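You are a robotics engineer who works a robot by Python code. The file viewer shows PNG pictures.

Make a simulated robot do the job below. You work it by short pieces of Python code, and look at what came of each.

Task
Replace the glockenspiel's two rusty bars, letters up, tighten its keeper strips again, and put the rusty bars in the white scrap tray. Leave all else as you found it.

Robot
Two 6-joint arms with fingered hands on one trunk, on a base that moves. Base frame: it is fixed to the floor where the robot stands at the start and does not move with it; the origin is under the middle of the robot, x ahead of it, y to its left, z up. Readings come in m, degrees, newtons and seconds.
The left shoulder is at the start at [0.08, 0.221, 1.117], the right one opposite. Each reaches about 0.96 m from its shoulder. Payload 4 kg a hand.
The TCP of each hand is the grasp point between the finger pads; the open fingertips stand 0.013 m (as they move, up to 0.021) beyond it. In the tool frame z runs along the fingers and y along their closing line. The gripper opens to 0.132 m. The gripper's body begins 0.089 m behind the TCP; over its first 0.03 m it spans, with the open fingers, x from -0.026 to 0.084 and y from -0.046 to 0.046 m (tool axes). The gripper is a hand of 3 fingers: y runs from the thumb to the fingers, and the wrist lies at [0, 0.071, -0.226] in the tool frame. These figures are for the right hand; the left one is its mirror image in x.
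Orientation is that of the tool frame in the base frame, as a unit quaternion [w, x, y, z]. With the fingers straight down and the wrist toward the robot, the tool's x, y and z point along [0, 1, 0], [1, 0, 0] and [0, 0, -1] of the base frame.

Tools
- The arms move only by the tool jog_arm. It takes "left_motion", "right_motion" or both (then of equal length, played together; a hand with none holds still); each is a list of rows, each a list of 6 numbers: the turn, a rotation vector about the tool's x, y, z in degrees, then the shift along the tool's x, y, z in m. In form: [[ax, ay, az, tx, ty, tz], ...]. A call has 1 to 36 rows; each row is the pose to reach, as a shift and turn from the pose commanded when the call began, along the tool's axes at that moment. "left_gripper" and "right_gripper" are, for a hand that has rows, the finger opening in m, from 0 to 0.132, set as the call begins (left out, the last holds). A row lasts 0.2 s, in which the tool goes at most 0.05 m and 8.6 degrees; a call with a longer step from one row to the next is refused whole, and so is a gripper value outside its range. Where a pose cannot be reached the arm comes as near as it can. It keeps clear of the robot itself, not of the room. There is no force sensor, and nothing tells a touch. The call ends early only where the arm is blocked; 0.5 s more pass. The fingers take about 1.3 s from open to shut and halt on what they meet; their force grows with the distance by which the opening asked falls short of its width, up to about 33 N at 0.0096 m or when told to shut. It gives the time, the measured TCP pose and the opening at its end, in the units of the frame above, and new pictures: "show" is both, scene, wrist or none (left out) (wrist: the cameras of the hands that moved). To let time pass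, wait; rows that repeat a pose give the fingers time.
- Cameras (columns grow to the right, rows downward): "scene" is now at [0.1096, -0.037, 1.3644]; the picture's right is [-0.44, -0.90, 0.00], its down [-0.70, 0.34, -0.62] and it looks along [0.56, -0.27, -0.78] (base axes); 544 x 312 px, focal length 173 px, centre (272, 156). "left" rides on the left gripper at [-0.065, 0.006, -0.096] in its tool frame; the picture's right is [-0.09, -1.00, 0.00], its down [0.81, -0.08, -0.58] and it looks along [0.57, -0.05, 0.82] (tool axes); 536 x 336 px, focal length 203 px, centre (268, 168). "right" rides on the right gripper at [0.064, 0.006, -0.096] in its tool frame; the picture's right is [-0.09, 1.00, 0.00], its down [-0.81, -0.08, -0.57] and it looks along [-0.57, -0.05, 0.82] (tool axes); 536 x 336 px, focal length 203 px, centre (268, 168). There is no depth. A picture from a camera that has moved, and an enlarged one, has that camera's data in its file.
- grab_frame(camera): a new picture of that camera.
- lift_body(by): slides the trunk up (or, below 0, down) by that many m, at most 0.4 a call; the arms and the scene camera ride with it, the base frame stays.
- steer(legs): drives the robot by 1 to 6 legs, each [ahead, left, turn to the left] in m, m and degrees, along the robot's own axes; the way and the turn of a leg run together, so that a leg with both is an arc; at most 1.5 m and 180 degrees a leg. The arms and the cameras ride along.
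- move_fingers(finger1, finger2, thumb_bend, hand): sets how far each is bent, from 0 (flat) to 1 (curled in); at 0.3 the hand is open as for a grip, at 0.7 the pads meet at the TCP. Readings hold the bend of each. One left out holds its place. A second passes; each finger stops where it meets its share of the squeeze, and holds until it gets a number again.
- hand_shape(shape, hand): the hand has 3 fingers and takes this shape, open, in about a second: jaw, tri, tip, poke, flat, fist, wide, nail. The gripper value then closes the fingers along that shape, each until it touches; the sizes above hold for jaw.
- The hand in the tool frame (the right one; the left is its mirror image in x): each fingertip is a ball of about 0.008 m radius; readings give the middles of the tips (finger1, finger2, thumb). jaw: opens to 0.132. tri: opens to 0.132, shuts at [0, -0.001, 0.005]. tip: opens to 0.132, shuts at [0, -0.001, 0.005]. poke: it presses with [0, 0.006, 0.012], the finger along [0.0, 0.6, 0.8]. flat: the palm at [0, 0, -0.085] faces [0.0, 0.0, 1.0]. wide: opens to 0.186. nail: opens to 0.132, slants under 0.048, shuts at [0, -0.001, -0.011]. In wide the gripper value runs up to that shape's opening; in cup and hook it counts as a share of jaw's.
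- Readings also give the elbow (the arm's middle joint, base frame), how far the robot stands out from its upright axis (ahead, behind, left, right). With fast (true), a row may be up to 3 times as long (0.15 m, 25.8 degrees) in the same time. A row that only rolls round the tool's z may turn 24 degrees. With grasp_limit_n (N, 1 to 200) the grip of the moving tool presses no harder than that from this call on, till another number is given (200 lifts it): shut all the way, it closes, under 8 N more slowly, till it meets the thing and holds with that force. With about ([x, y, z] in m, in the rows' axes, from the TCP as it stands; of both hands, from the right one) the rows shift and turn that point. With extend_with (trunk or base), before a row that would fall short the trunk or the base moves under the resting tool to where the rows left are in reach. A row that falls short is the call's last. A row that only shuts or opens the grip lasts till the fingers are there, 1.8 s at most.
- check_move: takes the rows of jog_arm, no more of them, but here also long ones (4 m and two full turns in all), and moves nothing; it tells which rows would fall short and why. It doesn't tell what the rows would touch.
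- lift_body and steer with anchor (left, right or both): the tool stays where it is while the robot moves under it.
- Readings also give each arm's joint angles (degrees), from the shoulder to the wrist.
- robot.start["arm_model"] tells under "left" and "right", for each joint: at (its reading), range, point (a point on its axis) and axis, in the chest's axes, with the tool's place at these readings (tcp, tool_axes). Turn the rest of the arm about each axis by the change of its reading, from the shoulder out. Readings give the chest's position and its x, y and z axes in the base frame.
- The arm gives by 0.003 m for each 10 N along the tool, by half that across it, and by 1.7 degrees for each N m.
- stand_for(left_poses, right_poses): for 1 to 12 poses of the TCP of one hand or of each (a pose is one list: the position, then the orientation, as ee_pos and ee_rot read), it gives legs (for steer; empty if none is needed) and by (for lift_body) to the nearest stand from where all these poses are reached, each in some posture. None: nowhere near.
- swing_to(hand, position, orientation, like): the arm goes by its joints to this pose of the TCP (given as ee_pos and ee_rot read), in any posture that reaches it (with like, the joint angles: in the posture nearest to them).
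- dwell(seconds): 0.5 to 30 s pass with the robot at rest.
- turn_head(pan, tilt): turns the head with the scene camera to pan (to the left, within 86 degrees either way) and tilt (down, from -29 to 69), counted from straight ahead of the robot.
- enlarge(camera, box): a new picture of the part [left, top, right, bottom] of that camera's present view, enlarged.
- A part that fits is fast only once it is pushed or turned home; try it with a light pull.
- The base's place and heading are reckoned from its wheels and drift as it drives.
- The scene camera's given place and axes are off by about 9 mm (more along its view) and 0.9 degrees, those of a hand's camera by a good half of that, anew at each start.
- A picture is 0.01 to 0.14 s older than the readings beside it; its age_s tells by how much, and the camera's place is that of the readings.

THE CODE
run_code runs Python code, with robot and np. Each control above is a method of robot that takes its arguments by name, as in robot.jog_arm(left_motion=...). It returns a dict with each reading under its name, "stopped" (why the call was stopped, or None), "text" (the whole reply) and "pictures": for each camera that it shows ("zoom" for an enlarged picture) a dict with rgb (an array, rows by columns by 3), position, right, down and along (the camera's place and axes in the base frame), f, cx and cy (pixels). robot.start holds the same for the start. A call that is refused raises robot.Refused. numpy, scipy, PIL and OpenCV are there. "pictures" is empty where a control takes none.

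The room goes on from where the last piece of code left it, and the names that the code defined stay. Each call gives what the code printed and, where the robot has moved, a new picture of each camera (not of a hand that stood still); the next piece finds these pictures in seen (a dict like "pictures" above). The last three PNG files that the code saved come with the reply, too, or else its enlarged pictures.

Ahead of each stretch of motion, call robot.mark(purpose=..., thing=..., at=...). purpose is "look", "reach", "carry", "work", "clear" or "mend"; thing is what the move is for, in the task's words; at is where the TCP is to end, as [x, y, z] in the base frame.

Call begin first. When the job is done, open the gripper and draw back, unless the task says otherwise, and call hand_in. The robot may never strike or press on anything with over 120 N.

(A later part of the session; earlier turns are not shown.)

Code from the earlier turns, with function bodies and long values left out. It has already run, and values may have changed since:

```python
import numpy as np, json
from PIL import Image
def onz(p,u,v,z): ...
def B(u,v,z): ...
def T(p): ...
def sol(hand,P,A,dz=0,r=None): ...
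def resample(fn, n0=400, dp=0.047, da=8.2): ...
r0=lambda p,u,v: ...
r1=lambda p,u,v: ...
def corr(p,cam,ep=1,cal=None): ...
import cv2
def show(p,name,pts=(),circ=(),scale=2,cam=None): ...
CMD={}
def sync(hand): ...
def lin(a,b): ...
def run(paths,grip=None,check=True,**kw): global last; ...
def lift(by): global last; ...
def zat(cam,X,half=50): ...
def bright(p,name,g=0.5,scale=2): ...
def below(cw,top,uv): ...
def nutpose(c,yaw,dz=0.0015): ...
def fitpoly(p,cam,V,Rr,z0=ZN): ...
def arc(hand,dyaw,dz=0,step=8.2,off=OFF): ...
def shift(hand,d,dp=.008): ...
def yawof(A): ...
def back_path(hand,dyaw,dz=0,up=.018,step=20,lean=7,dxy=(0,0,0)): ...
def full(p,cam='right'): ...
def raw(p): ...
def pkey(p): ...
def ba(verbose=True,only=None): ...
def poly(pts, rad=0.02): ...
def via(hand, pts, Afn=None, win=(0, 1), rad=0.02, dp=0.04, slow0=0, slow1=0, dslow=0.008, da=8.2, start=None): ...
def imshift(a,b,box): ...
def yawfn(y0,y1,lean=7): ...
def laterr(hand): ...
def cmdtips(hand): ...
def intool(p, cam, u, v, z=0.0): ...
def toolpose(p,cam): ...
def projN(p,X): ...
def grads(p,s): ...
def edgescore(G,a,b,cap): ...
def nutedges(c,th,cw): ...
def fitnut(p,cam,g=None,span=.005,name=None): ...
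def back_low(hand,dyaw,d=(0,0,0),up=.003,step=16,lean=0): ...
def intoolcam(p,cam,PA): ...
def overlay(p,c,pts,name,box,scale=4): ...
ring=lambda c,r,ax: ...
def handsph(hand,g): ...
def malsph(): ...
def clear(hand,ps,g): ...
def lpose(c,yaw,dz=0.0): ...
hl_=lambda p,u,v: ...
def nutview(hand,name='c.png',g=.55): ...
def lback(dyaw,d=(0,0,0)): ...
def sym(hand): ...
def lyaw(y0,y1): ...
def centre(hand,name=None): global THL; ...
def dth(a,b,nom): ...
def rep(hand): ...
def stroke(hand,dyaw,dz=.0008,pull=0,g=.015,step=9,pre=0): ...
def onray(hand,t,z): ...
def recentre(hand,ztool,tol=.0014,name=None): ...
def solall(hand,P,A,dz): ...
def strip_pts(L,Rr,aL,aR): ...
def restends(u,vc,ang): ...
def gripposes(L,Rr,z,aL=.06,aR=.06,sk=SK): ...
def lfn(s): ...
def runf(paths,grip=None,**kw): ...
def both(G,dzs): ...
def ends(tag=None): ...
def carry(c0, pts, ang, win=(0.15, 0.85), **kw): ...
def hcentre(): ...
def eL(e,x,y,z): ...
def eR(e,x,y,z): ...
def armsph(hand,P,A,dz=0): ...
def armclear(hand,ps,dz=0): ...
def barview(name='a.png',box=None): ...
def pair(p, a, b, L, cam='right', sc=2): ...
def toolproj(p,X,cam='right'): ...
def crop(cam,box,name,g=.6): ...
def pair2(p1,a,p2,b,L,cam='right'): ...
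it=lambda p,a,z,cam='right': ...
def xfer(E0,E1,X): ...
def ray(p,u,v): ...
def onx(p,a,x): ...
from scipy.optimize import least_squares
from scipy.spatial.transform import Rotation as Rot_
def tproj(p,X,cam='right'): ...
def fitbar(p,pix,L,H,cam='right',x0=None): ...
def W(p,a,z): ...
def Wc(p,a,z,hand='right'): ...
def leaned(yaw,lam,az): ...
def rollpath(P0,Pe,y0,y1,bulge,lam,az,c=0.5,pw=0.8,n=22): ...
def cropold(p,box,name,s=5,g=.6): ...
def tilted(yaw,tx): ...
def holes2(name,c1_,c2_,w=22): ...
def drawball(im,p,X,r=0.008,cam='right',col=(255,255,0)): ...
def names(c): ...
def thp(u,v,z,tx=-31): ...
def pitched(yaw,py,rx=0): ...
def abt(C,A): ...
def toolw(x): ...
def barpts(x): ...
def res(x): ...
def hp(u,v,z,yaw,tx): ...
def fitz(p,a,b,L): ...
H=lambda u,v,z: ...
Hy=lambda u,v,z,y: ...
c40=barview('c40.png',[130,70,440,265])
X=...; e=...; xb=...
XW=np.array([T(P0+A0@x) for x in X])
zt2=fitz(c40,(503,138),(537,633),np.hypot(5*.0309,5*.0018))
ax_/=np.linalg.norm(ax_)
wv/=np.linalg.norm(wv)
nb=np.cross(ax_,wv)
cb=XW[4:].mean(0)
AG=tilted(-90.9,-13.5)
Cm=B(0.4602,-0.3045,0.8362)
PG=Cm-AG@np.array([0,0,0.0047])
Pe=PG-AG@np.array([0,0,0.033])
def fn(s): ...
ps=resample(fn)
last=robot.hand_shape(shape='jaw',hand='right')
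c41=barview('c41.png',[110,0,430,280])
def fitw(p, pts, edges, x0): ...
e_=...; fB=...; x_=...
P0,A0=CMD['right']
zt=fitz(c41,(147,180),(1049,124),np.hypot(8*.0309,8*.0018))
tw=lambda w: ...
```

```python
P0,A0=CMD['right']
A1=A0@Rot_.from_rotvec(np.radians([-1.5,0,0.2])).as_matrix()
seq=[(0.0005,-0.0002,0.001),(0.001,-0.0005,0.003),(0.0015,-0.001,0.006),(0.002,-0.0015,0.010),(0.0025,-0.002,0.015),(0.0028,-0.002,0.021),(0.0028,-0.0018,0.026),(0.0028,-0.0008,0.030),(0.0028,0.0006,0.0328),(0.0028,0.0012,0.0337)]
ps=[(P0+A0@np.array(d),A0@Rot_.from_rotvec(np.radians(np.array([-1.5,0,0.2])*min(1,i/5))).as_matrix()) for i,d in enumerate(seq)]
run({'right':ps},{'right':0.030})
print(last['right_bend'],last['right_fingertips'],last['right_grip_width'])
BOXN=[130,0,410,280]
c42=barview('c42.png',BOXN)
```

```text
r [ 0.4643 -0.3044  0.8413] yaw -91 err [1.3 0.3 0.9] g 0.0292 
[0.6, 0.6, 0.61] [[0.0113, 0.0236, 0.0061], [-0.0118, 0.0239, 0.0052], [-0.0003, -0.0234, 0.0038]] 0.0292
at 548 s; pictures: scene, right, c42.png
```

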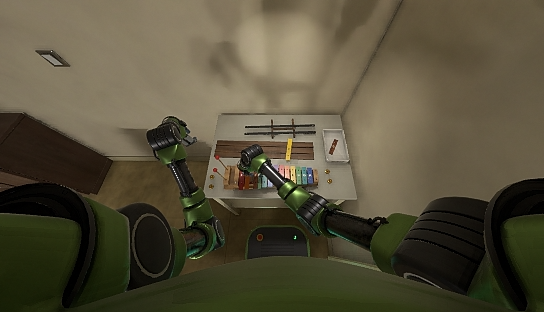

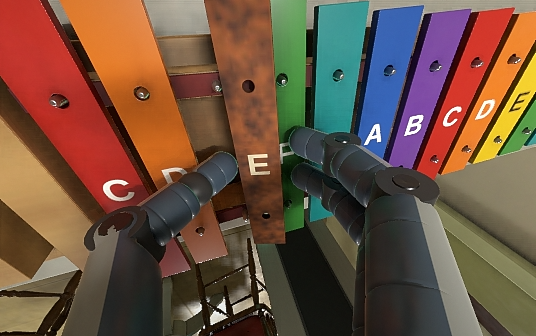

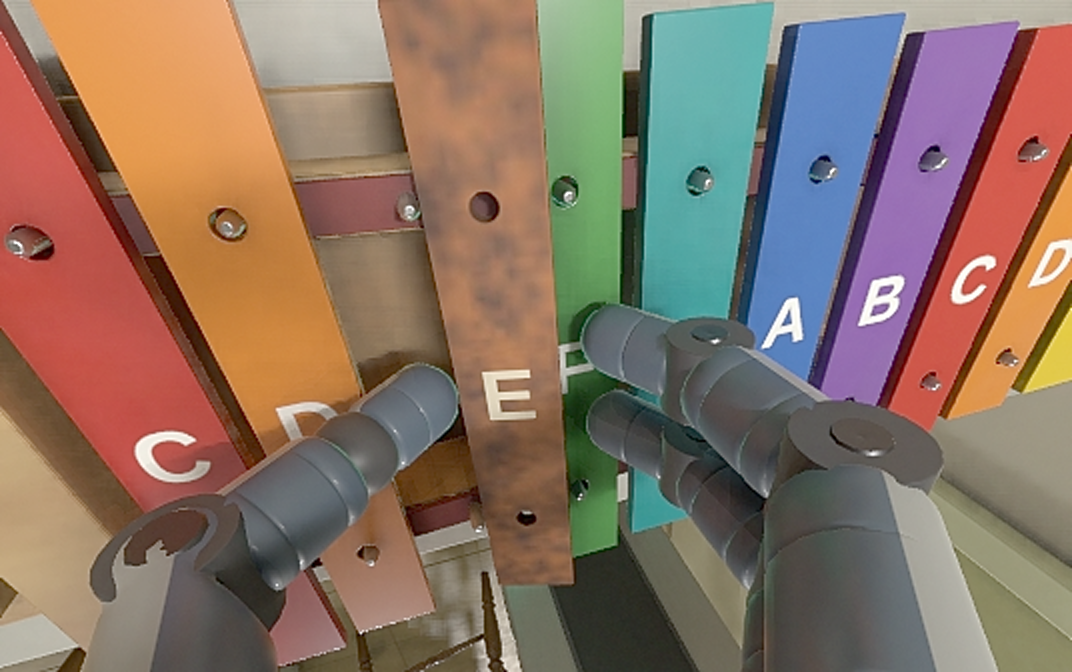

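```python
x_,e_,fB=fitw(c42,[((0.0433,0),(484.5,207)),((-0.0433,0),(527,517)),((-0.0745,-0.01225),(499,585)),((-0.0745,0.01225),(574,583))],[(-0.01225,(378,0)),(0.01225,(536,0)),(-0.01225,(440,300)),(0.01225,(555,300))],[0,0,0.004,-2,0,0])
print(x_,e_)
for m in [(0,-0.01225,0),(0,-0.01225,0.005),(0,0.01225,0),(0,0.01225,0.005)]: print(m,fB(*m))
print('tips',onx(c42,(420,402),0),onx(c42,(621,341),0.012),onx(c42,(621,425),-0.012))
```

```text
[ 0.0001 -0.0021  0.0051 -1.7602  0.1362  0.0114] 1.1624264399388267
(0, -0.01225, 0) [ 0.0001 -0.0143  0.0054]
(0, -0.01225, 0.005) [ 0.0001 -0.0142  0.0104]
(0, 0.01225, 0) [0.0001 0.0102 0.0047]
(0, 0.01225, 0.005) [0.0001 0.0103 0.0097]
tips [ 0.     -0.0242  0.005 ] [0.012  0.0244 0.0056] [-0.012   0.0248  0.0058]
at 548 s; pictures: none, as the robot has not moved
```

```python
P0,A0=CMD['right']
P1=P0+A0@np.array([0,-0.0003,0.0012]); A1=A0@Rot_.from_rotvec(np.radians([-1.0,0,0])).as_matrix()
run({'right':[(P1,A1)]})
run({'right':[(P1,A1)]*2},{'right':0.017},grasp_limit_n=9)
print(last['right_bend'],last['right_fingertips'],last['right_grip_width'])
c43=barview('c43.png',BOXN)
```

```text
r [ 0.4645 -0.3044  0.8413] yaw -91 err [1.5 0.4 2.2] g 0.0299 
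r [ 0.465  -0.3023  0.8406] yaw -91 err [2.  2.5 1.5] g 0.0233 
[0.63, 0.63, 0.64] [[0.0116, 0.0196, 0.0046], [-0.011, 0.0202, 0.0052], [-0.0002, -0.0171, 0.003]] 0.0233
at 550 s; pictures: scene, right, c43.png
```

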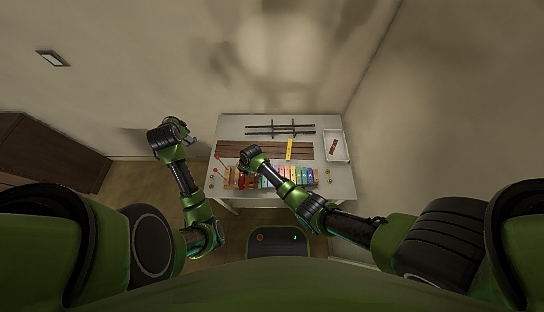

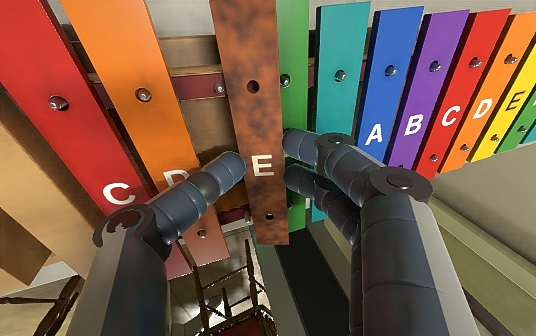

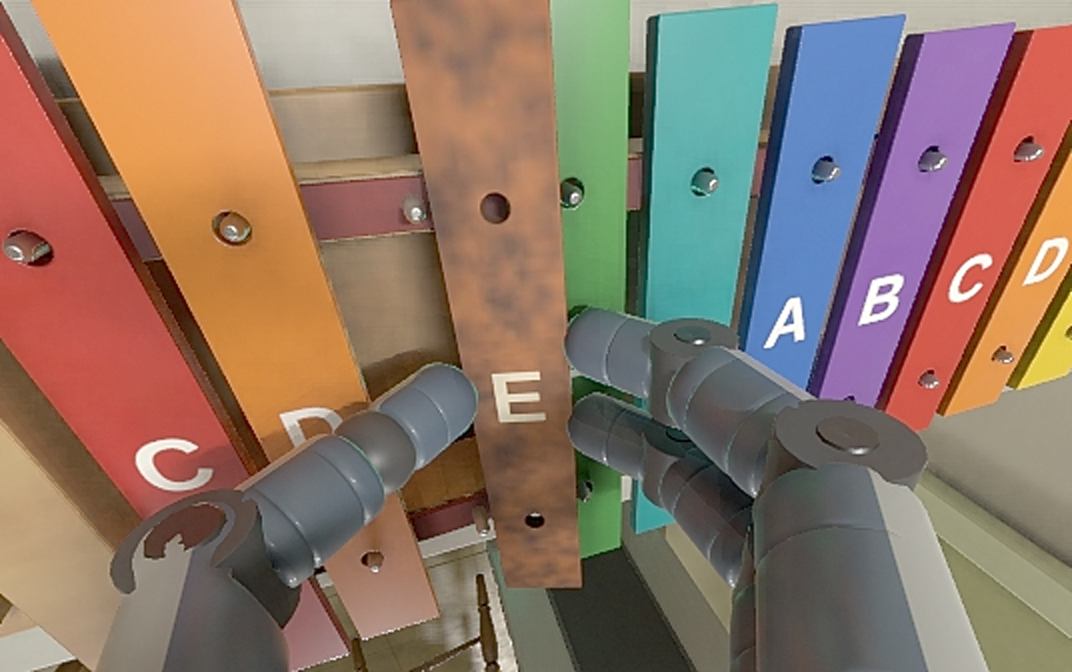

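```python
P0,A0=CMD['right']
robot.mark(purpose='carry',thing='rusty E bar',at=B(0.66,-0.78,0.805).round(4).tolist())
run({'right':[(P0+[0,0,z],A0) for z in (0.002,0.005,0.010,0.017)]})
print(last['right_bend'],last['right_fingertips'],last['right_grip_width'])
c44=barview('c44.png',BOXN)
```

```text
r [ 0.4659 -0.3041  0.8562] yaw -91 err [2.9 0.7 0.1] g 0.0183 
[0.66, 0.66, 0.65] [[0.0119, 0.0151, 0.0044], [-0.0121, 0.0147, 0.0041], [0.0001, -0.0137, 0.003]] 0.0183
at 551 s; pictures: scene, right, c44.png
```

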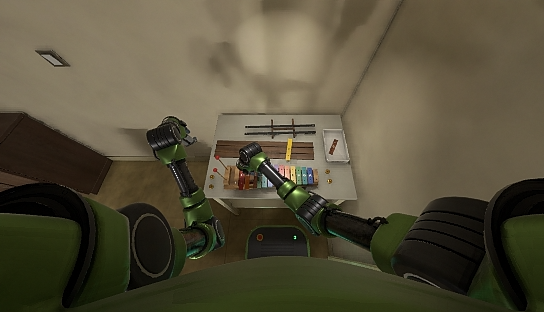

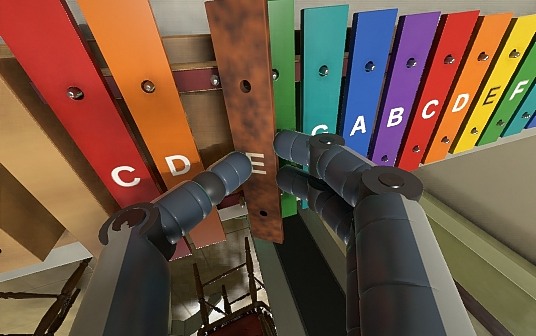

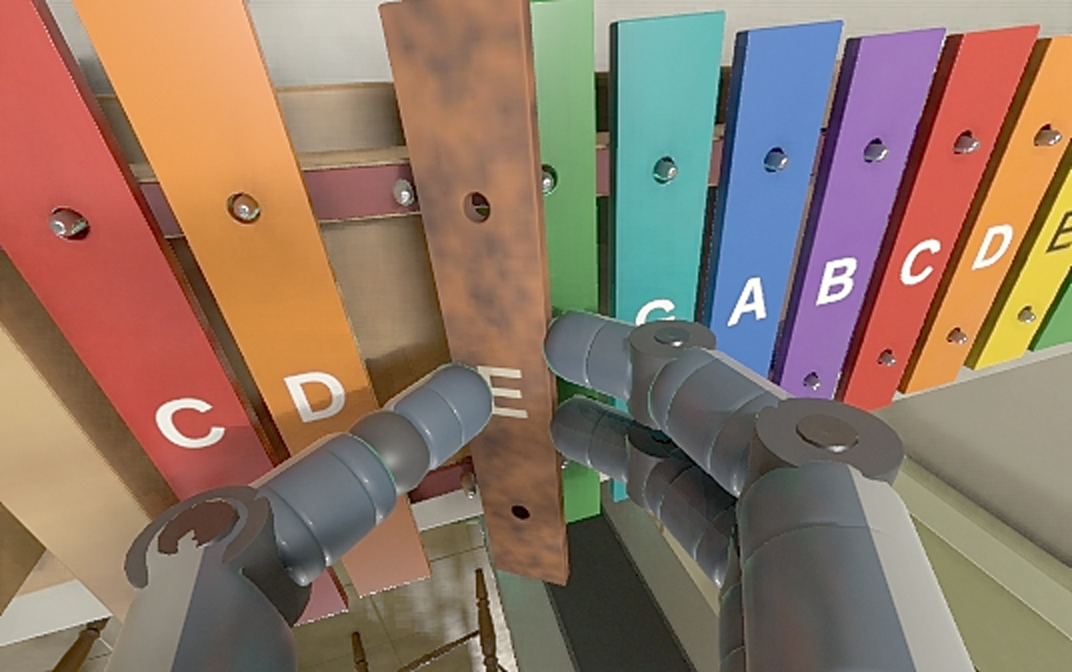

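```python
x_,e_,fB=fitw(c44,[((0.0433,0),(477,207)),((-0.0433,0),(521,512)),((-0.0745,-0.01225),(497,570)),((-0.0745,0.01225),(565,585)),((0.0745,-0.01225),(380,5))],[(0.01225,(519,0)),(0.01225,(541,280))],[0,0,0.004,-15,0,0])
print(x_,e_)
for m in [(0,-0.01225,0),(0,-0.01225,0.005),(0,0.01225,0),(0,0.01225,0.005)]: print(m,fB(*m), T(CMD['right'][0]+CMD['right'][1]@fB(*m)))
z1=crop('right',[205,115,325,205],'z1.png',.5)
l4=crop('left',[0,105,150,225],'l4.png',.7)
```

```text
[  0.0003  -0.0039   0.0064 -19.7474   1.0088   0.2925] 1.820934868715426
(0, -0.01225, 0) [ 0.0004 -0.0154  0.0106] [ 0.4636 -0.2929  0.8417]
(0, -0.01225, 0.005) [ 0.0005 -0.0137  0.0153] [ 0.4637 -0.2958  0.8377]
(0, 0.01225, 0) [0.0002 0.0077 0.0023] [ 0.463  -0.3128  0.8561]
(0, 0.01225, 0.005) [0.0003 0.0094 0.007 ] [ 0.4631 -0.3157  0.852 ]
at 551 s; pictures: z1.png, l4.png
```

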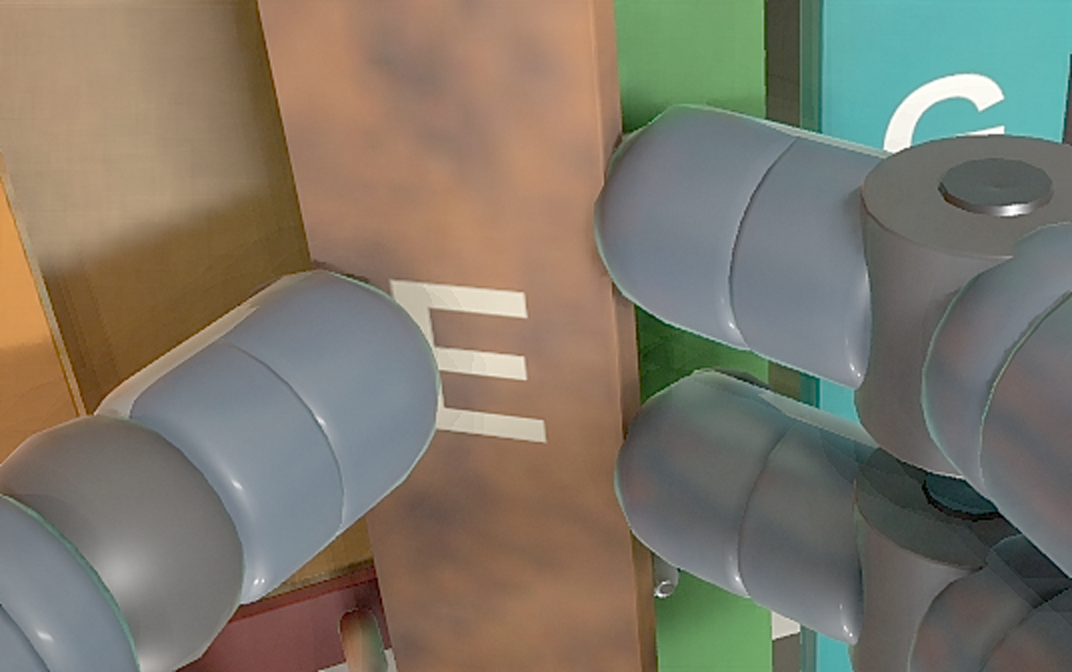

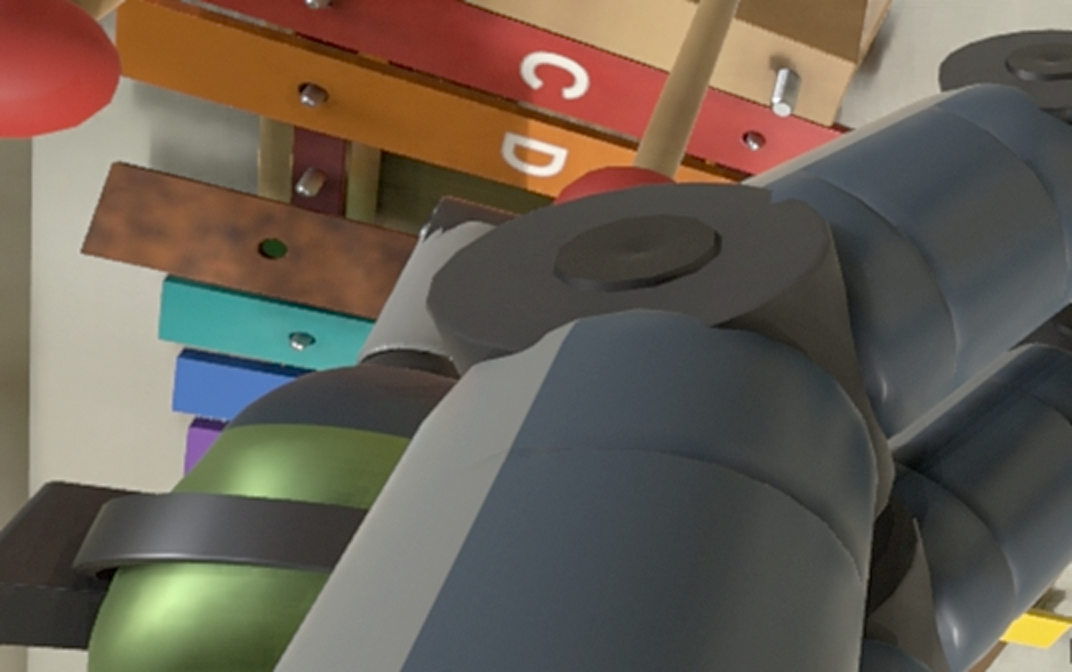

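```python
P0,A0=CMD['right']; t0=T(P0)
pts=[B(t0[0]+0.005,t0[1]-0.002,0.878),B(0.60,-0.36,0.875),B(0.655,-0.62,0.862),B(0.664,-0.777,0.855),B(0.664,-0.778,0.835)]
ps=via('right',pts,Afn=lambda s:tilted(-90.7-9*s,-16+6*s),rad=0.06,dp=0.028,slow0=0.02,slow1=0.02,dslow=0.012)
print(len(ps)); print(np.array([T(P) for P,A in ps]).round(3))
print([[(round(s_[3]),round(s_[5])) for s_ in sol('right',P,A,0)] for P,A in ps[-8:]], sol('right',B(0.664,-0.778,0.805),ps[-1][1],0))
run({'right':ps})
print(last['right_bend'],last['right_fingertips'],last['right_grip_width'])
c45=barview('c45.png',[60,0,480,300])
```

```text
24
[[ 0.466 -0.306  0.868]
 [ 0.473 -0.309  0.877]
 [ 0.494 -0.317  0.877]
 [ 0.519 -0.327  0.877]
 [ 0.545 -0.338  0.876]
 [ 0.569 -0.351  0.876]
 [ 0.589 -0.369  0.875]
 [ 0.604 -0.393  0.873]
 [ 0.612 -0.419  0.872]
 [ 0.618 -0.446  0.871]
 [ 0.624 -0.473  0.869]
 [ 0.63  -0.5    0.868]
 [ 0.635 -0.527  0.867]
 [ 0.641 -0.554  0.865]
 [ 0.646 -0.581  0.864]
 [ 0.651 -0.608  0.863]
 [ 0.655 -0.635  0.861]
 [ 0.657 -0.663  0.86 ]
 [ 0.659 -0.69   0.859]
 [ 0.661 -0.718  0.858]
 [ 0.662 -0.745  0.856]
 [ 0.664 -0.769  0.855]
 [ 0.664 -0.777  0.847]
 [ 0.664 -0.778  0.835]]
[[(55, -82)], [(53, -83)], [(51, -83)], [(48, -83)], [(44, -83)], [(40, -82)], [(35, -80)], [(29, -77)]] []
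r [ 0.6662 -0.776   0.8352] yaw -99 err [2.2 2.  0.2] g 0.0161 
[0.65, 0.65, 0.65] [[0.012, 0.0169, 0.0069], [-0.0127, 0.0165, 0.0064], [-0.0002, -0.0179, 0.004]] 0.0161
at 558 s; pictures: scene, right, c45.png
```

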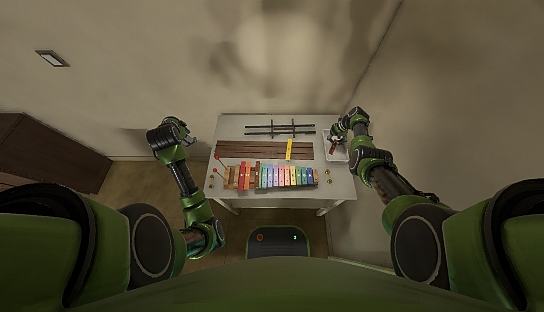

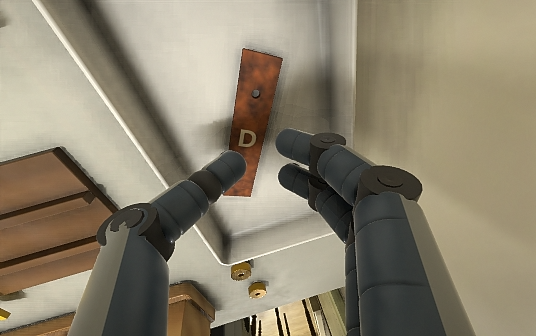

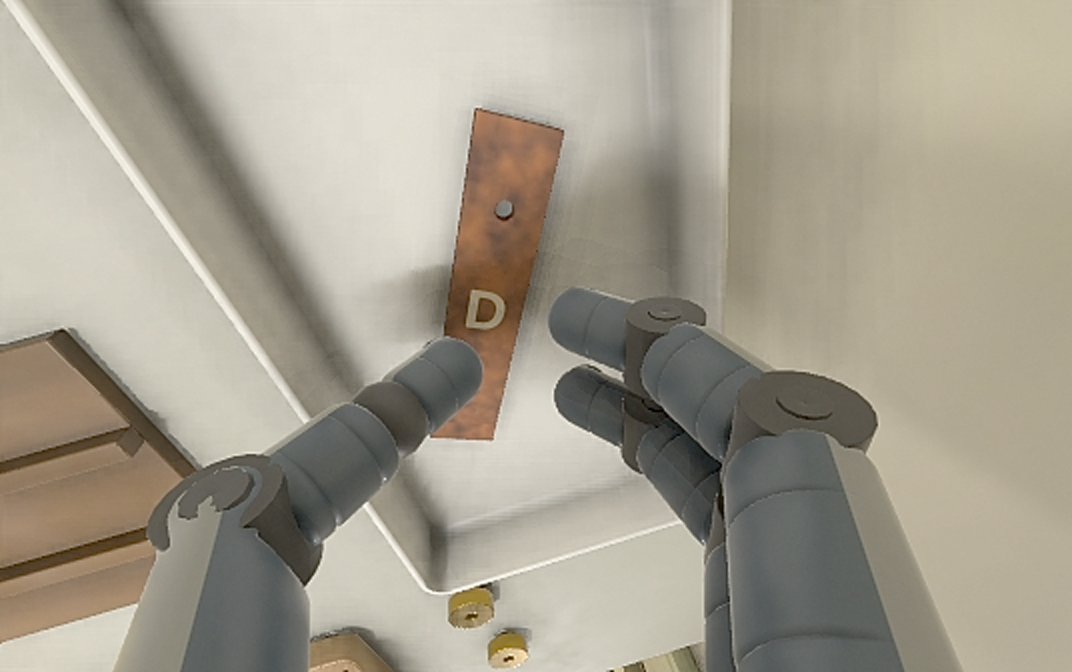

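```python
s1=crop('scene',[210,125,340,200],'t.png',.75)
s2=crop('scene',[232,155,288,195],'t2.png',.75)
l4=crop('left',[0,105,150,225],'l4.png',.7)
```

```text
at 558 s; pictures: t.png, t2.png, l4.png
```

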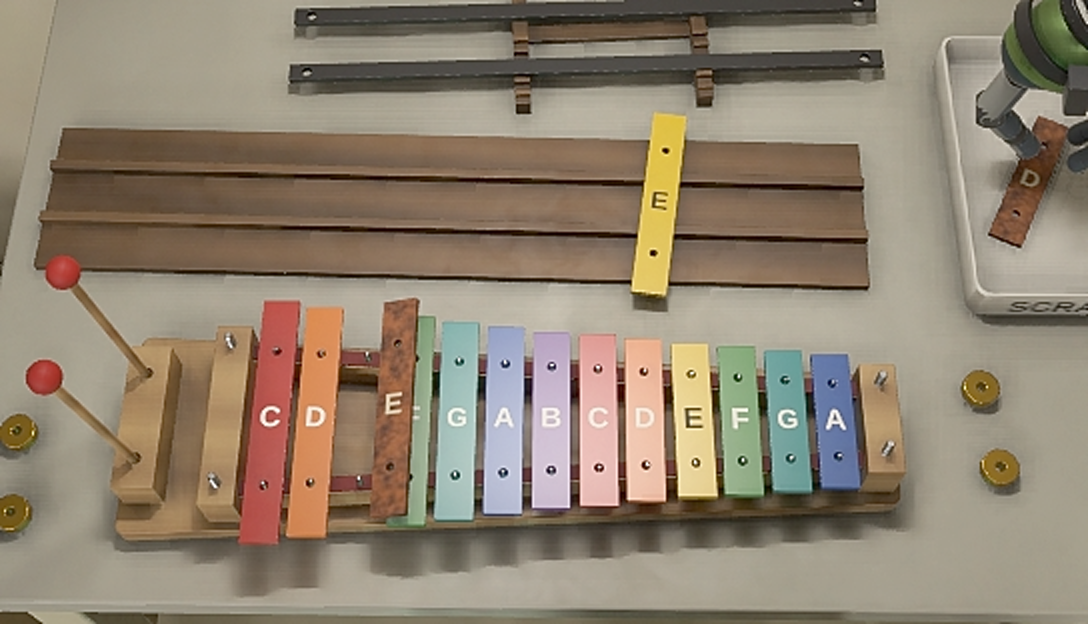

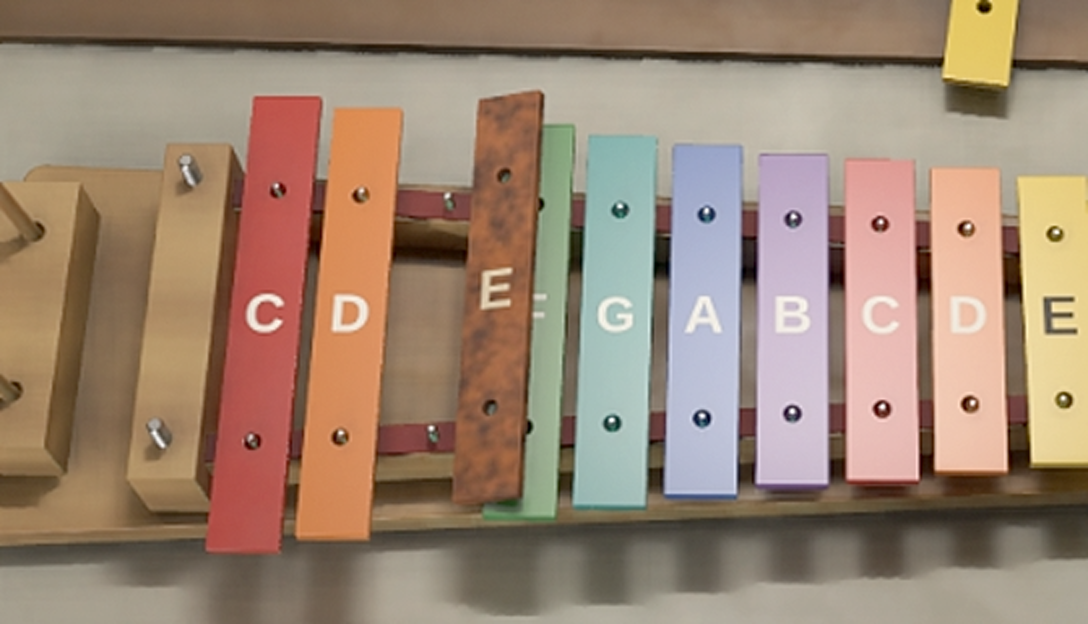

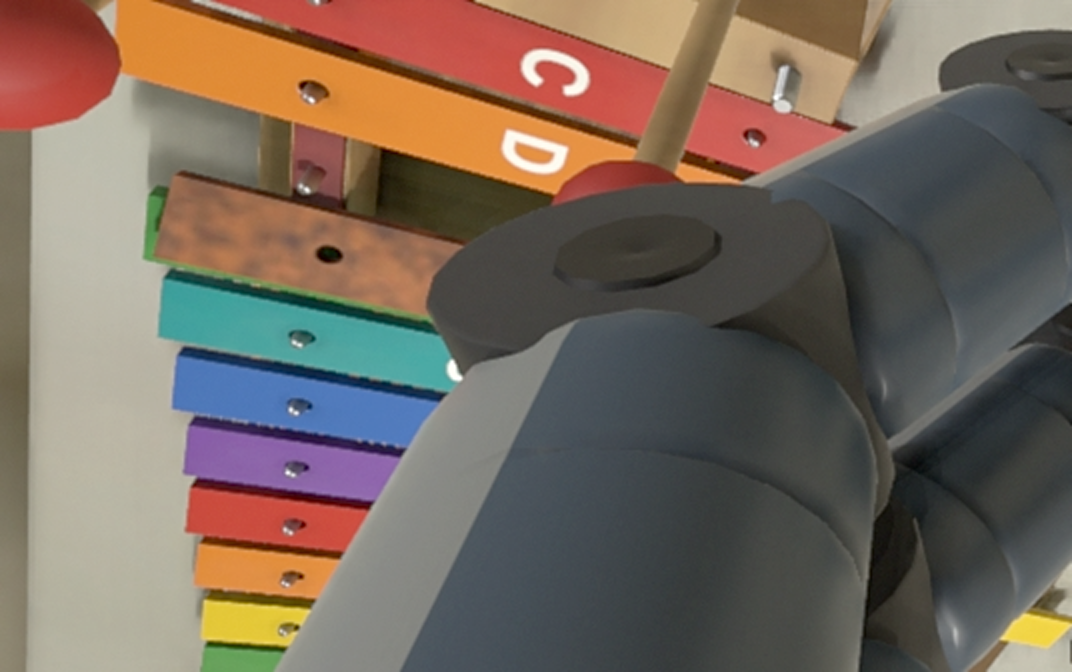

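```python
for dz in (0,-0.03,-0.05,-0.07):
    print(dz,[[(round(s_[3]),round(s_[5])) for s_ in sol('right',B(0.664,-0.778,z),tilted(-100,-8),dz)] for z in (0.86,0.80)],[[(round(s_[3]),round(s_[5])) for s_ in sol('right',B(0.55,-0.40,0.885),leaned(y,30,25),dz)] for y in (70,40,10)])
def Ws(p,a,z,cam='scene'): return T(onz(corr(p,cam),(a[0]-.5)/2,(a[1]-.5)/2,z))
ref=[Ws(s2,a,0.8367) for a in [(448,200),(433,433)]]; print('E pins',ref)
print('holes',[Ws(s2,a,0.8395) for a in [(504,175),(490,407)]])
```

```text
0 [[(42, -84)], []] [[(85, -100)], [(84, -106)], [(85, -105)]]
-0.03 [[(50, -90)], [(28, -76)]] [[(90, -104)], [(89, -111)], [(90, -110)]]
-0.05 [[(55, -93)], [(38, -82)]] [[(93, -107)], [(92, -114)], [(92, -113)]]
-0.07 [[(59, -96)], [(45, -86)]] [[(96, -110)], [], []]
E pins [array([ 0.5072, -0.2911,  0.8367]), array([ 0.4204, -0.2895,  0.8367])]
holes [array([ 0.5154, -0.3112,  0.8395]), array([ 0.4285, -0.3091,  0.8395])]
at 558 s; pictures: none, as the robot has not moved
```

```python
AG=tilted(-91.3,-17)
Cm=B(0.4725,-0.311,0.8368); PG=Cm-AG@np.array([0,0,0.004]); Pe=PG-AG@np.array([0,0,0.022])
robot.mark(purpose='mend',thing='rusty E bar',at=PG.round(4).tolist())
P0,A0=CMD['right']; t0=T(P0); te=T(Pe)
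pts=[B(t0[0]-0.005,t0[1]+0.005,0.872),B(0.56,-0.50,0.882),B(te[0]+0.004,te[1]-0.004,0.88),Pe]
ps=via('right',pts,Afn=lambda s:tilted(-99.7+8.4*s,-10-7*s),rad=0.03,dp=0.045,slow1=0.012)
run({'right':ps},{'right':0.033})
last=robot.lift_body(by=-0.04,anchor='both'); print(last['stopped'],last['chest position'],last['right_joint angles']); rep('right')
print(last['right_bend'],last['right_fingertips'],last['right_grip_width'])
c46=barview('c46.png',BOXN)
```

```text
r [ 0.4748 -0.302   0.8609] yaw -91 err [ 2.1  1.4 -0.8] g 0.032 
None [0.0959, -0.4066, 1.4359] [-42.2, 18.5, 0.0, 78.9, 16.6, -81.2, 133.2]
r [ 0.475  -0.3022  0.8617] yaw -91 err [2.4 1.2 0. ] g 0.032 
[0.6, 0.6, 0.6] [[0.0114, 0.0245, 0.0058], [-0.0119, 0.0247, 0.0052], [0.0, -0.0261, 0.004]] 0.032
at 563 s; pictures: scene, right, c46.png
```

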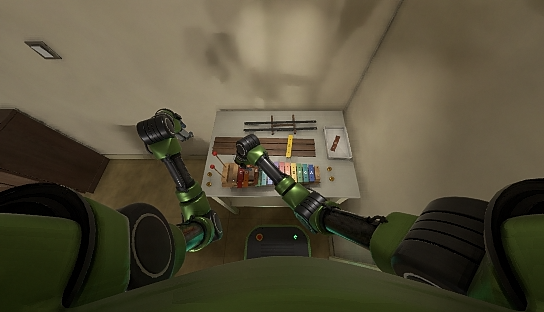

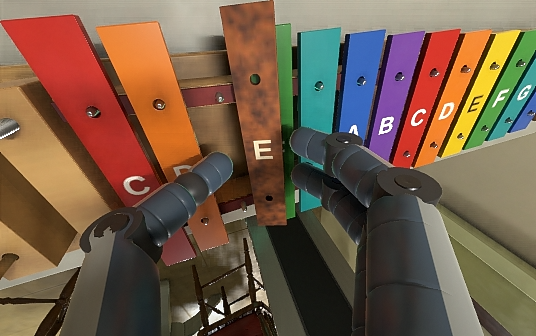

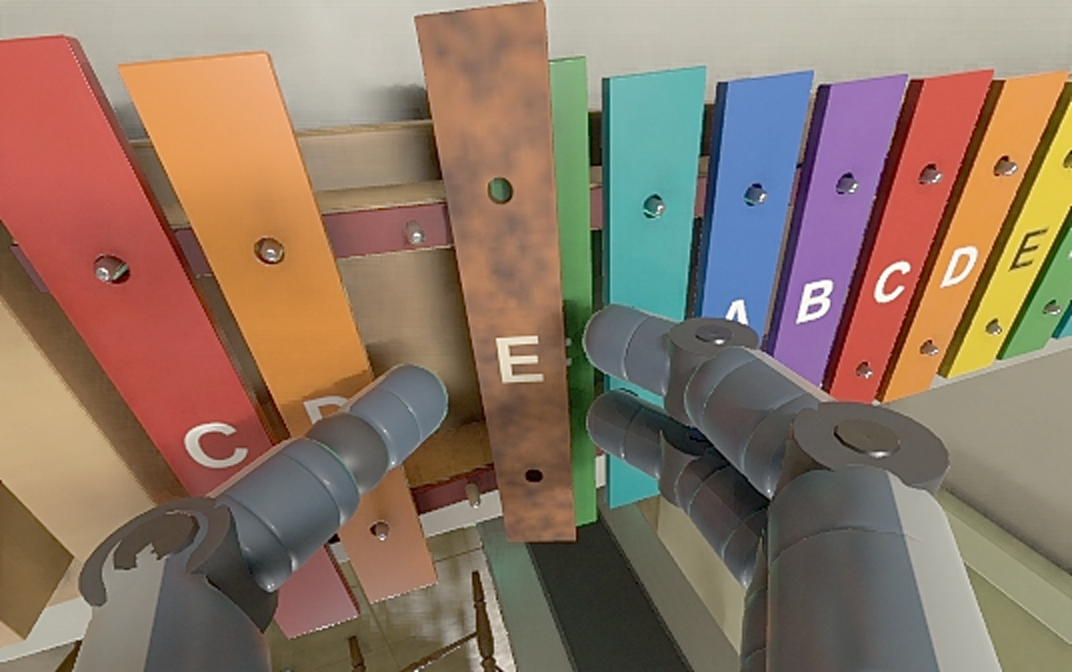

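```python
x_,e_,fB=fitw(c46,[((0.0433,0),(499.5,190)),((-0.0433,0),(534,475.5)),((-0.0745,-0.01225),(507,542)),((-0.0745,0.01225),(576,541)),((0.0745,-0.01225),(415,17)),((0.0745,0.01225),(545,3))],[],[0,0,0.024,0,0,0])
print(x_,e_)
P0,A0=CMD['right']
for m in [(0,-0.01225,0),(0,-0.01225,0.005),(0,0.01225,0),(0,0.01225,0.005)]: print(m,fB(*m),T(P0+A0@fB(*m)))
zt=fitz(c46,(103,269),(1012,167),np.hypot(7*.0309,7*.0018)); print(zt, fitz(c46,(415,237),(474,503),0.0866))
tw=lambda w: A0.T@(B(*w)-P0)
print('D edge',[tw(Wc(c46,a,zt-0.0032)) for a in [(340,270),(372,375)]],'F outer',[tw(Wc(c46,a,zt-0.0032)) for a in [(592,290)]],'G inner',[tw(Wc(c46,a,zt-0.0032)) for a in [(609,290)]])
```

```text
[-0.0004 -0.0001  0.023  -2.8111 -0.0033  0.0088] 1.3449966262035673
(0, -0.01225, 0) [-0.0004 -0.0124  0.0236] [ 0.4724 -0.2985  0.8355]
(0, -0.01225, 0.005) [-0.0004 -0.0121  0.0286] [ 0.4723 -0.3002  0.8308]
(0, 0.01225, 0) [-0.0004  0.0121  0.0224] [ 0.4719 -0.3215  0.8438]
(0, 0.01225, 0.005) [-0.0004  0.0124  0.0274] [ 0.4718 -0.3232  0.8391]
0.8505717095217966 0.8355550156662309
D edge [array([ 0.0339, -0.0333,  0.0047]), array([ 0.0088, -0.0336,  0.0047])] F outer [array([0.0185, 0.0196, 0.0209])] G inner [array([0.0176, 0.0239, 0.0222])]
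at 563 s; pictures: none, as the robot has not moved
```

```python
P0,A0=CMD['right']
seq=[(0.006,-2),(0.012,-4),(0.017,-4.8),(0.020,-4.8),(0.0216,-4.8)]
ps=[(P0+A0@np.array([-0.0004,0.0003,d]),A0@Rot_.from_rotvec(np.radians([r_,0,0])).as_matrix()) for d,r_ in seq]
run({'right':ps},{'right':0.030},grasp_limit_n=200)
print(last['right_bend'],last['right_fingertips'],last['right_grip_width'])
c47=barview('c47.png',BOXN)
```

```text
r [ 0.4733 -0.3095  0.8412] yaw -91 err [1.2 0.5 0.1] g 0.0288 
[0.6, 0.61, 0.61] [[0.0114, 0.0245, 0.0058], [-0.0118, 0.0229, 0.0058], [-0.0001, -0.023, 0.0041]] 0.0288
at 564 s; pictures: scene, right, c47.png
```

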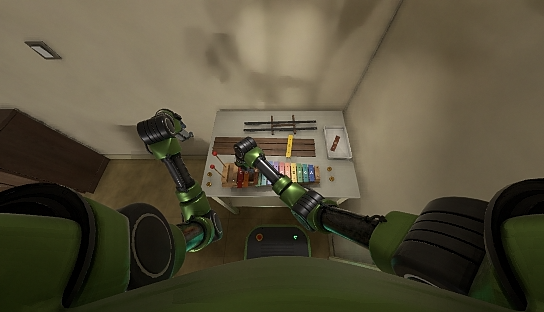

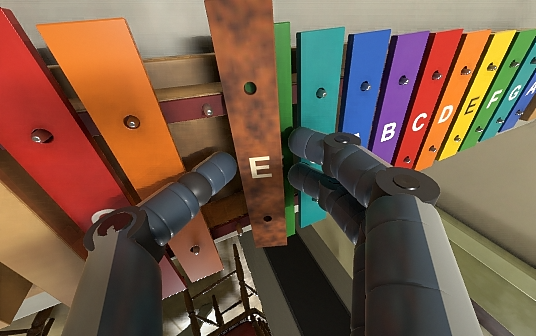

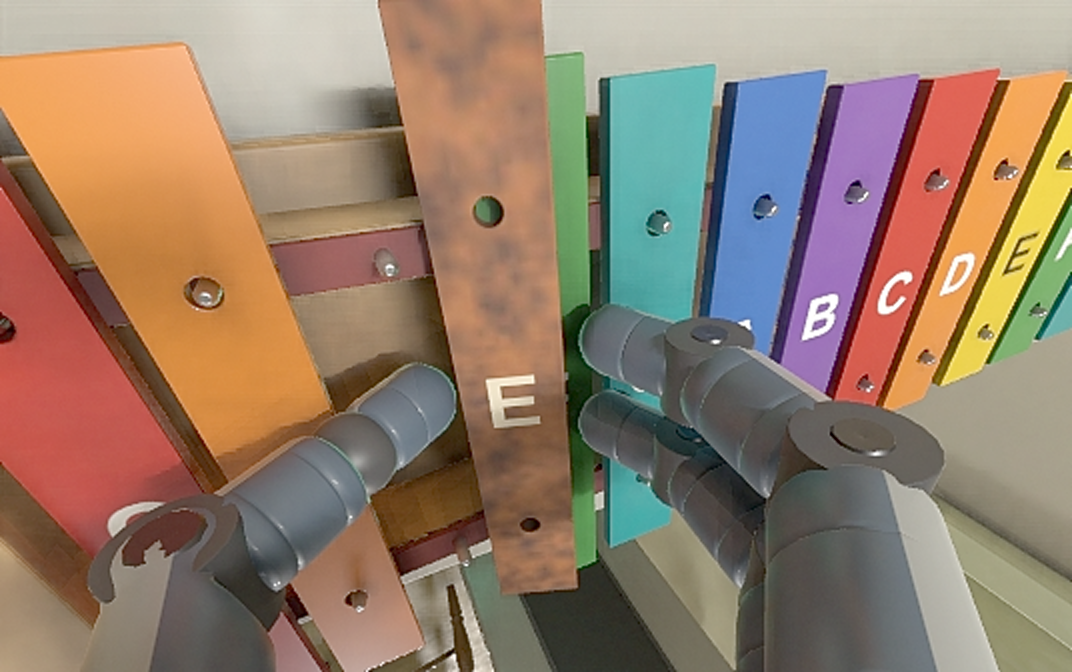

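```python
x_,e_,fB=fitw(c47,[((0.0433,0),(488,211)),((-0.0433,0),(530,524)),((-0.0745,-0.01225),(502,595)),((-0.0745,0.01225),(578,589))],[(-0.01225,(380,0)),(0.01225,(542,0)),(-0.01225,(442,300)),(0.01225,(560,300))],[0,0,0.002,2,0,0])
print(x_,e_)
for m in [(0,-0.01225,0),(0,-0.01225,0.005),(0,0.01225,0),(0,0.01225,0.005)]: print(m,fB(*m))
z1=crop('right',[195,115,335,205],'z1.png',.5)
im=cv2.resize((255*(z1['rgb']/255.)**.5).astype(np.uint8),None,fx=2,fy=2,interpolation=cv2.INTER_CUBIC)
for t_ in last['right_fingertips']: drawball(im,z1,t_)
Image.fromarray(im).save('z1.png')
```

```text
[-0.0002 -0.0011  0.0028  1.3581 -0.2684 -0.0705] 1.4507871622892026
(0, -0.01225, 0) [-0.0003 -0.0133  0.0025]
(0, -0.01225, 0.005) [-0.0003 -0.0135  0.0075]
(0, 0.01225, 0) [-0.0002  0.0111  0.0031]
(0, 0.01225, 0.005) [-0.0002  0.011   0.0081]
at 564 s; pictures: z1.png
```

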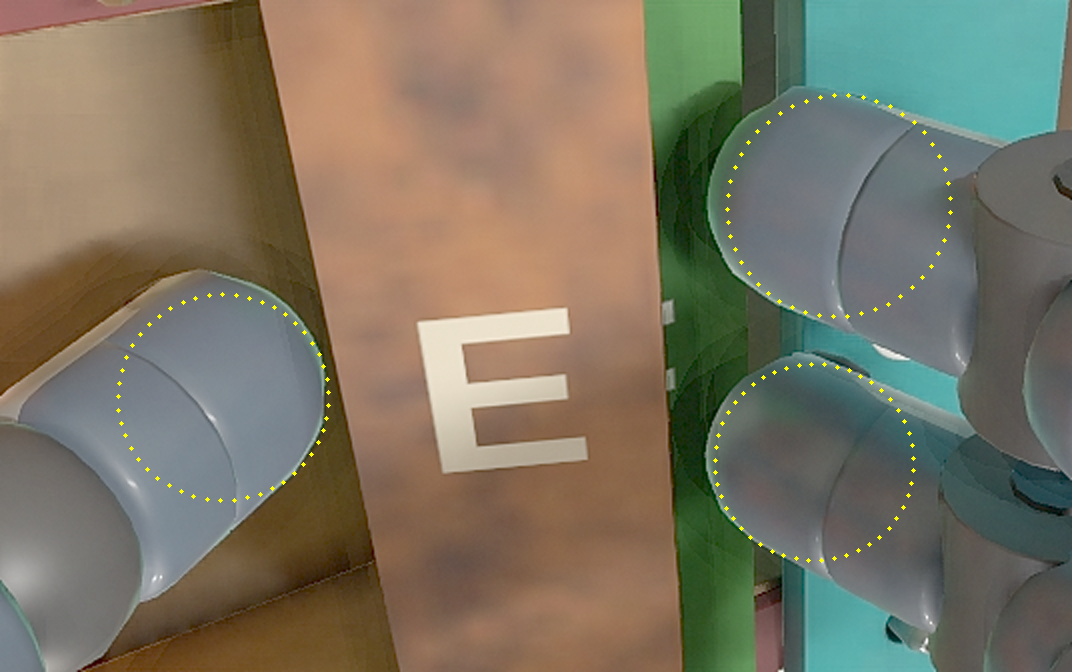

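```python
P0,A0=CMD['right']
P1=P0+A0@np.array([0,-0.0006,0.0013]); A1=A0@Rot_.from_rotvec(np.radians([-1.3,0,0])).as_matrix()
run({'right':[(P1,A1)]})
run({'right':[(P1,A1)]*2},{'right':0.015},grasp_limit_n=10)
print(last['right_bend'],last['right_fingertips'],last['right_grip_width'])
c48=barview('c48.png',BOXN)
```

```text
r [ 0.473  -0.3088  0.8403] yaw -91 err [0.8 1.1 0.6] g 0.0286 
r [ 0.472  -0.3098  0.8395] yaw -91 err [-0.1  0.2 -0.2] g 0.0228 
[0.64, 0.64, 0.63] [[0.0122, 0.019, 0.0049], [-0.0124, 0.0188, 0.0048], [-0.0004, -0.0194, 0.0031]] 0.0228
at 566 s; pictures: scene, right, c48.png
```

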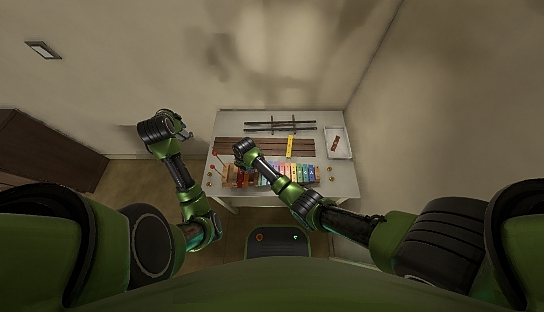

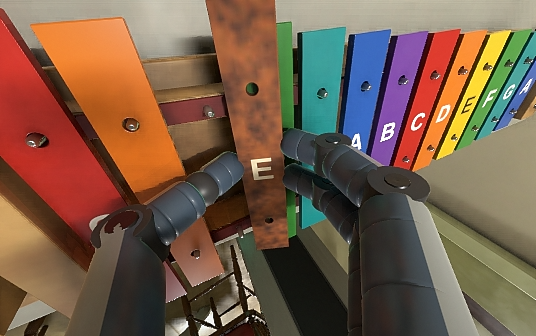

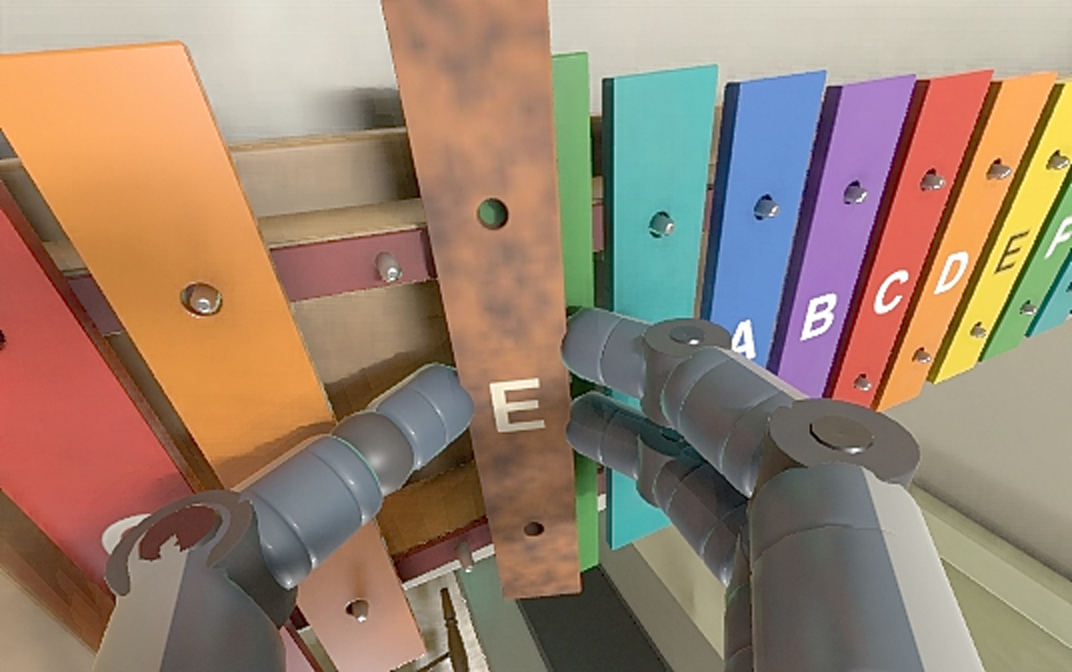

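```python
P0,A0=CMD['right']
robot.mark(purpose='carry',thing='rusty E bar',at=B(0.664,-0.778,0.805).round(4).tolist())
run({'right':[(P0+[0,0,z],A0) for z in (0.002,0.005,0.010)]})
print(last['right_bend'],last['right_fingertips'],last['right_grip_width'])
c49=barview('c49.png',BOXN)
last=robot.dwell(seconds=1.0)
print(last['right_bend'],last['right_fingertips'],last['right_grip_width'])
c50=barview('c50.png',BOXN)
```

```text
r [ 0.4737 -0.3098  0.8478] yaw -91 err [ 1.6  0.2 -1.9] g 0.0222 
[0.64, 0.64, 0.63] [[0.0122, 0.019, 0.0049], [-0.0124, 0.0188, 0.0048], [-0.0004, -0.0194, 0.0031]] 0.0222
[0.64, 0.64, 0.63] [[0.0122, 0.019, 0.0049], [-0.0124, 0.0188, 0.0048], [-0.0004, -0.0194, 0.0031]] 0.0222
at 568 s; pictures: scene, right, c49.png, c50.png
```

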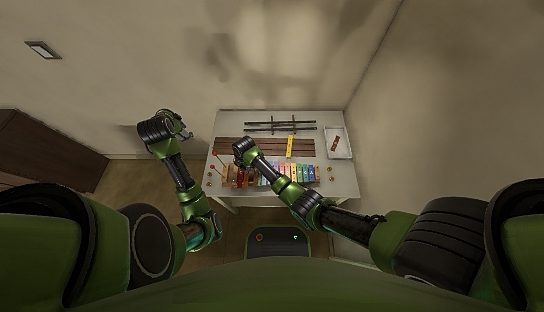

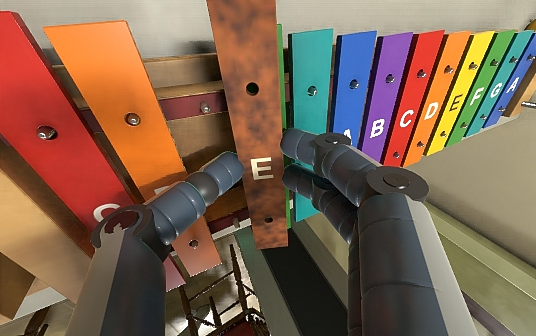

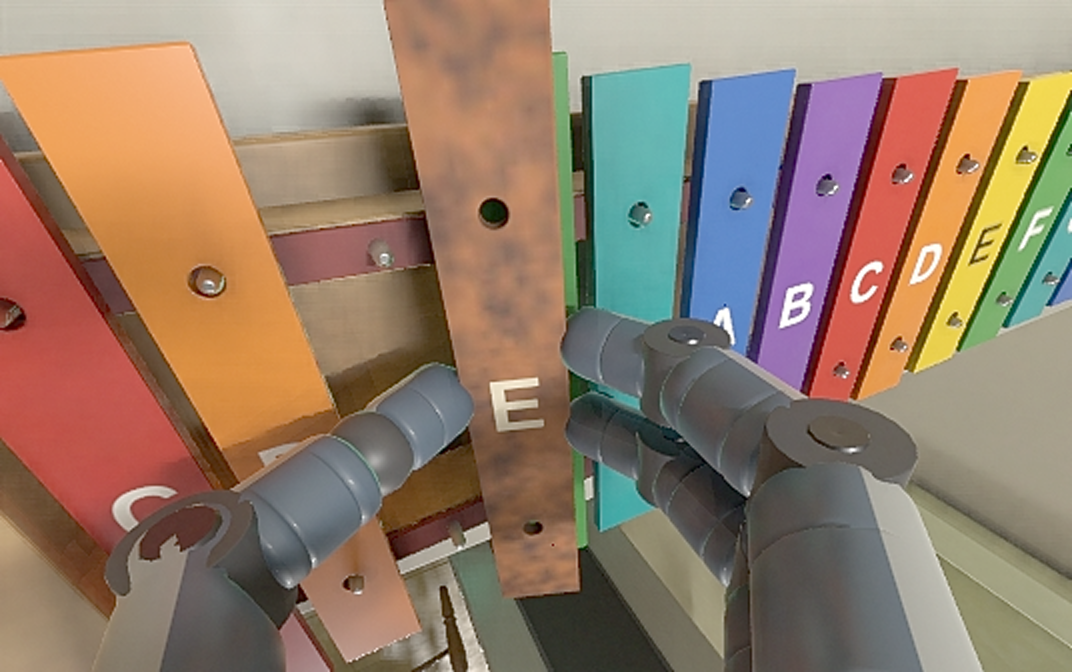

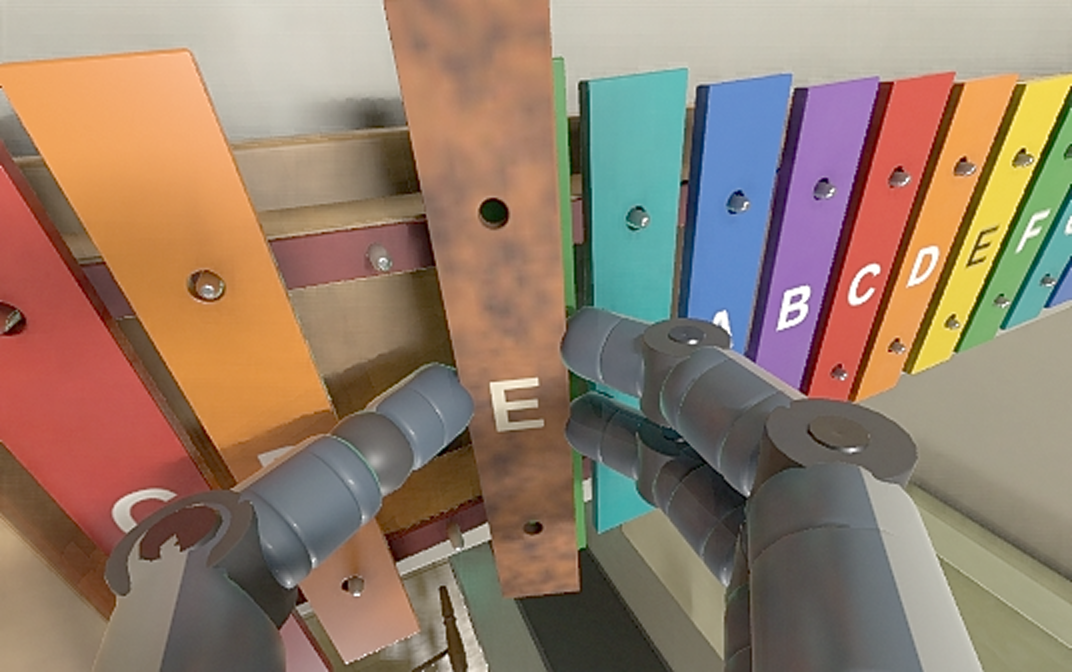

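```python
P0,A0=CMD['right']; t0=T(P0)
pts=[B(t0[0]+0.004,t0[1]-0.002,0.874),B(0.59,-0.37,0.874),B(0.655,-0.62,0.858),B(0.663,-0.778,0.852),B(0.663,-0.779,0.822)]
ps=via('right',pts,Afn=lambda s:tilted(-91.3-15*s,-23.1+20*min(1,s*1.3)),rad=0.06,dp=0.034,slow0=0.02,slow1=0.02,dslow=0.012)
print(len(ps),[[(round(s_[3]),round(s_[5])) for s_ in sol('right',P,A,0)] for P,A in ps[-6:]], sol('right',B(0.663,-0.779,0.80),ps[-1][1],0))
run({'right':ps})
print(last['right_bend'],last['right_fingertips'],last['right_grip_width'])
c51=barview('c51.png',[60,0,480,300])
```

```text
21 [[(60, -88)], [(57, -88)], [(54, -89)], [(49, -87)], [(45, -85)], [(42, -83)]] [array([ 19.5579,  39.2882,   0.    ,  32.6064,  37.9113, -77.6825,  76.3042])]
r [ 0.6647 -0.7769  0.8218] yaw -106 err [ 1.7  2.1 -0.2] g 0.0222 
[0.64, 0.64, 0.63] [[0.0122, 0.019, 0.0049], [-0.0124, 0.0188, 0.0048], [-0.0004, -0.0194, 0.0031]] 0.0222
at 574 s; pictures: scene, right, c51.png
```

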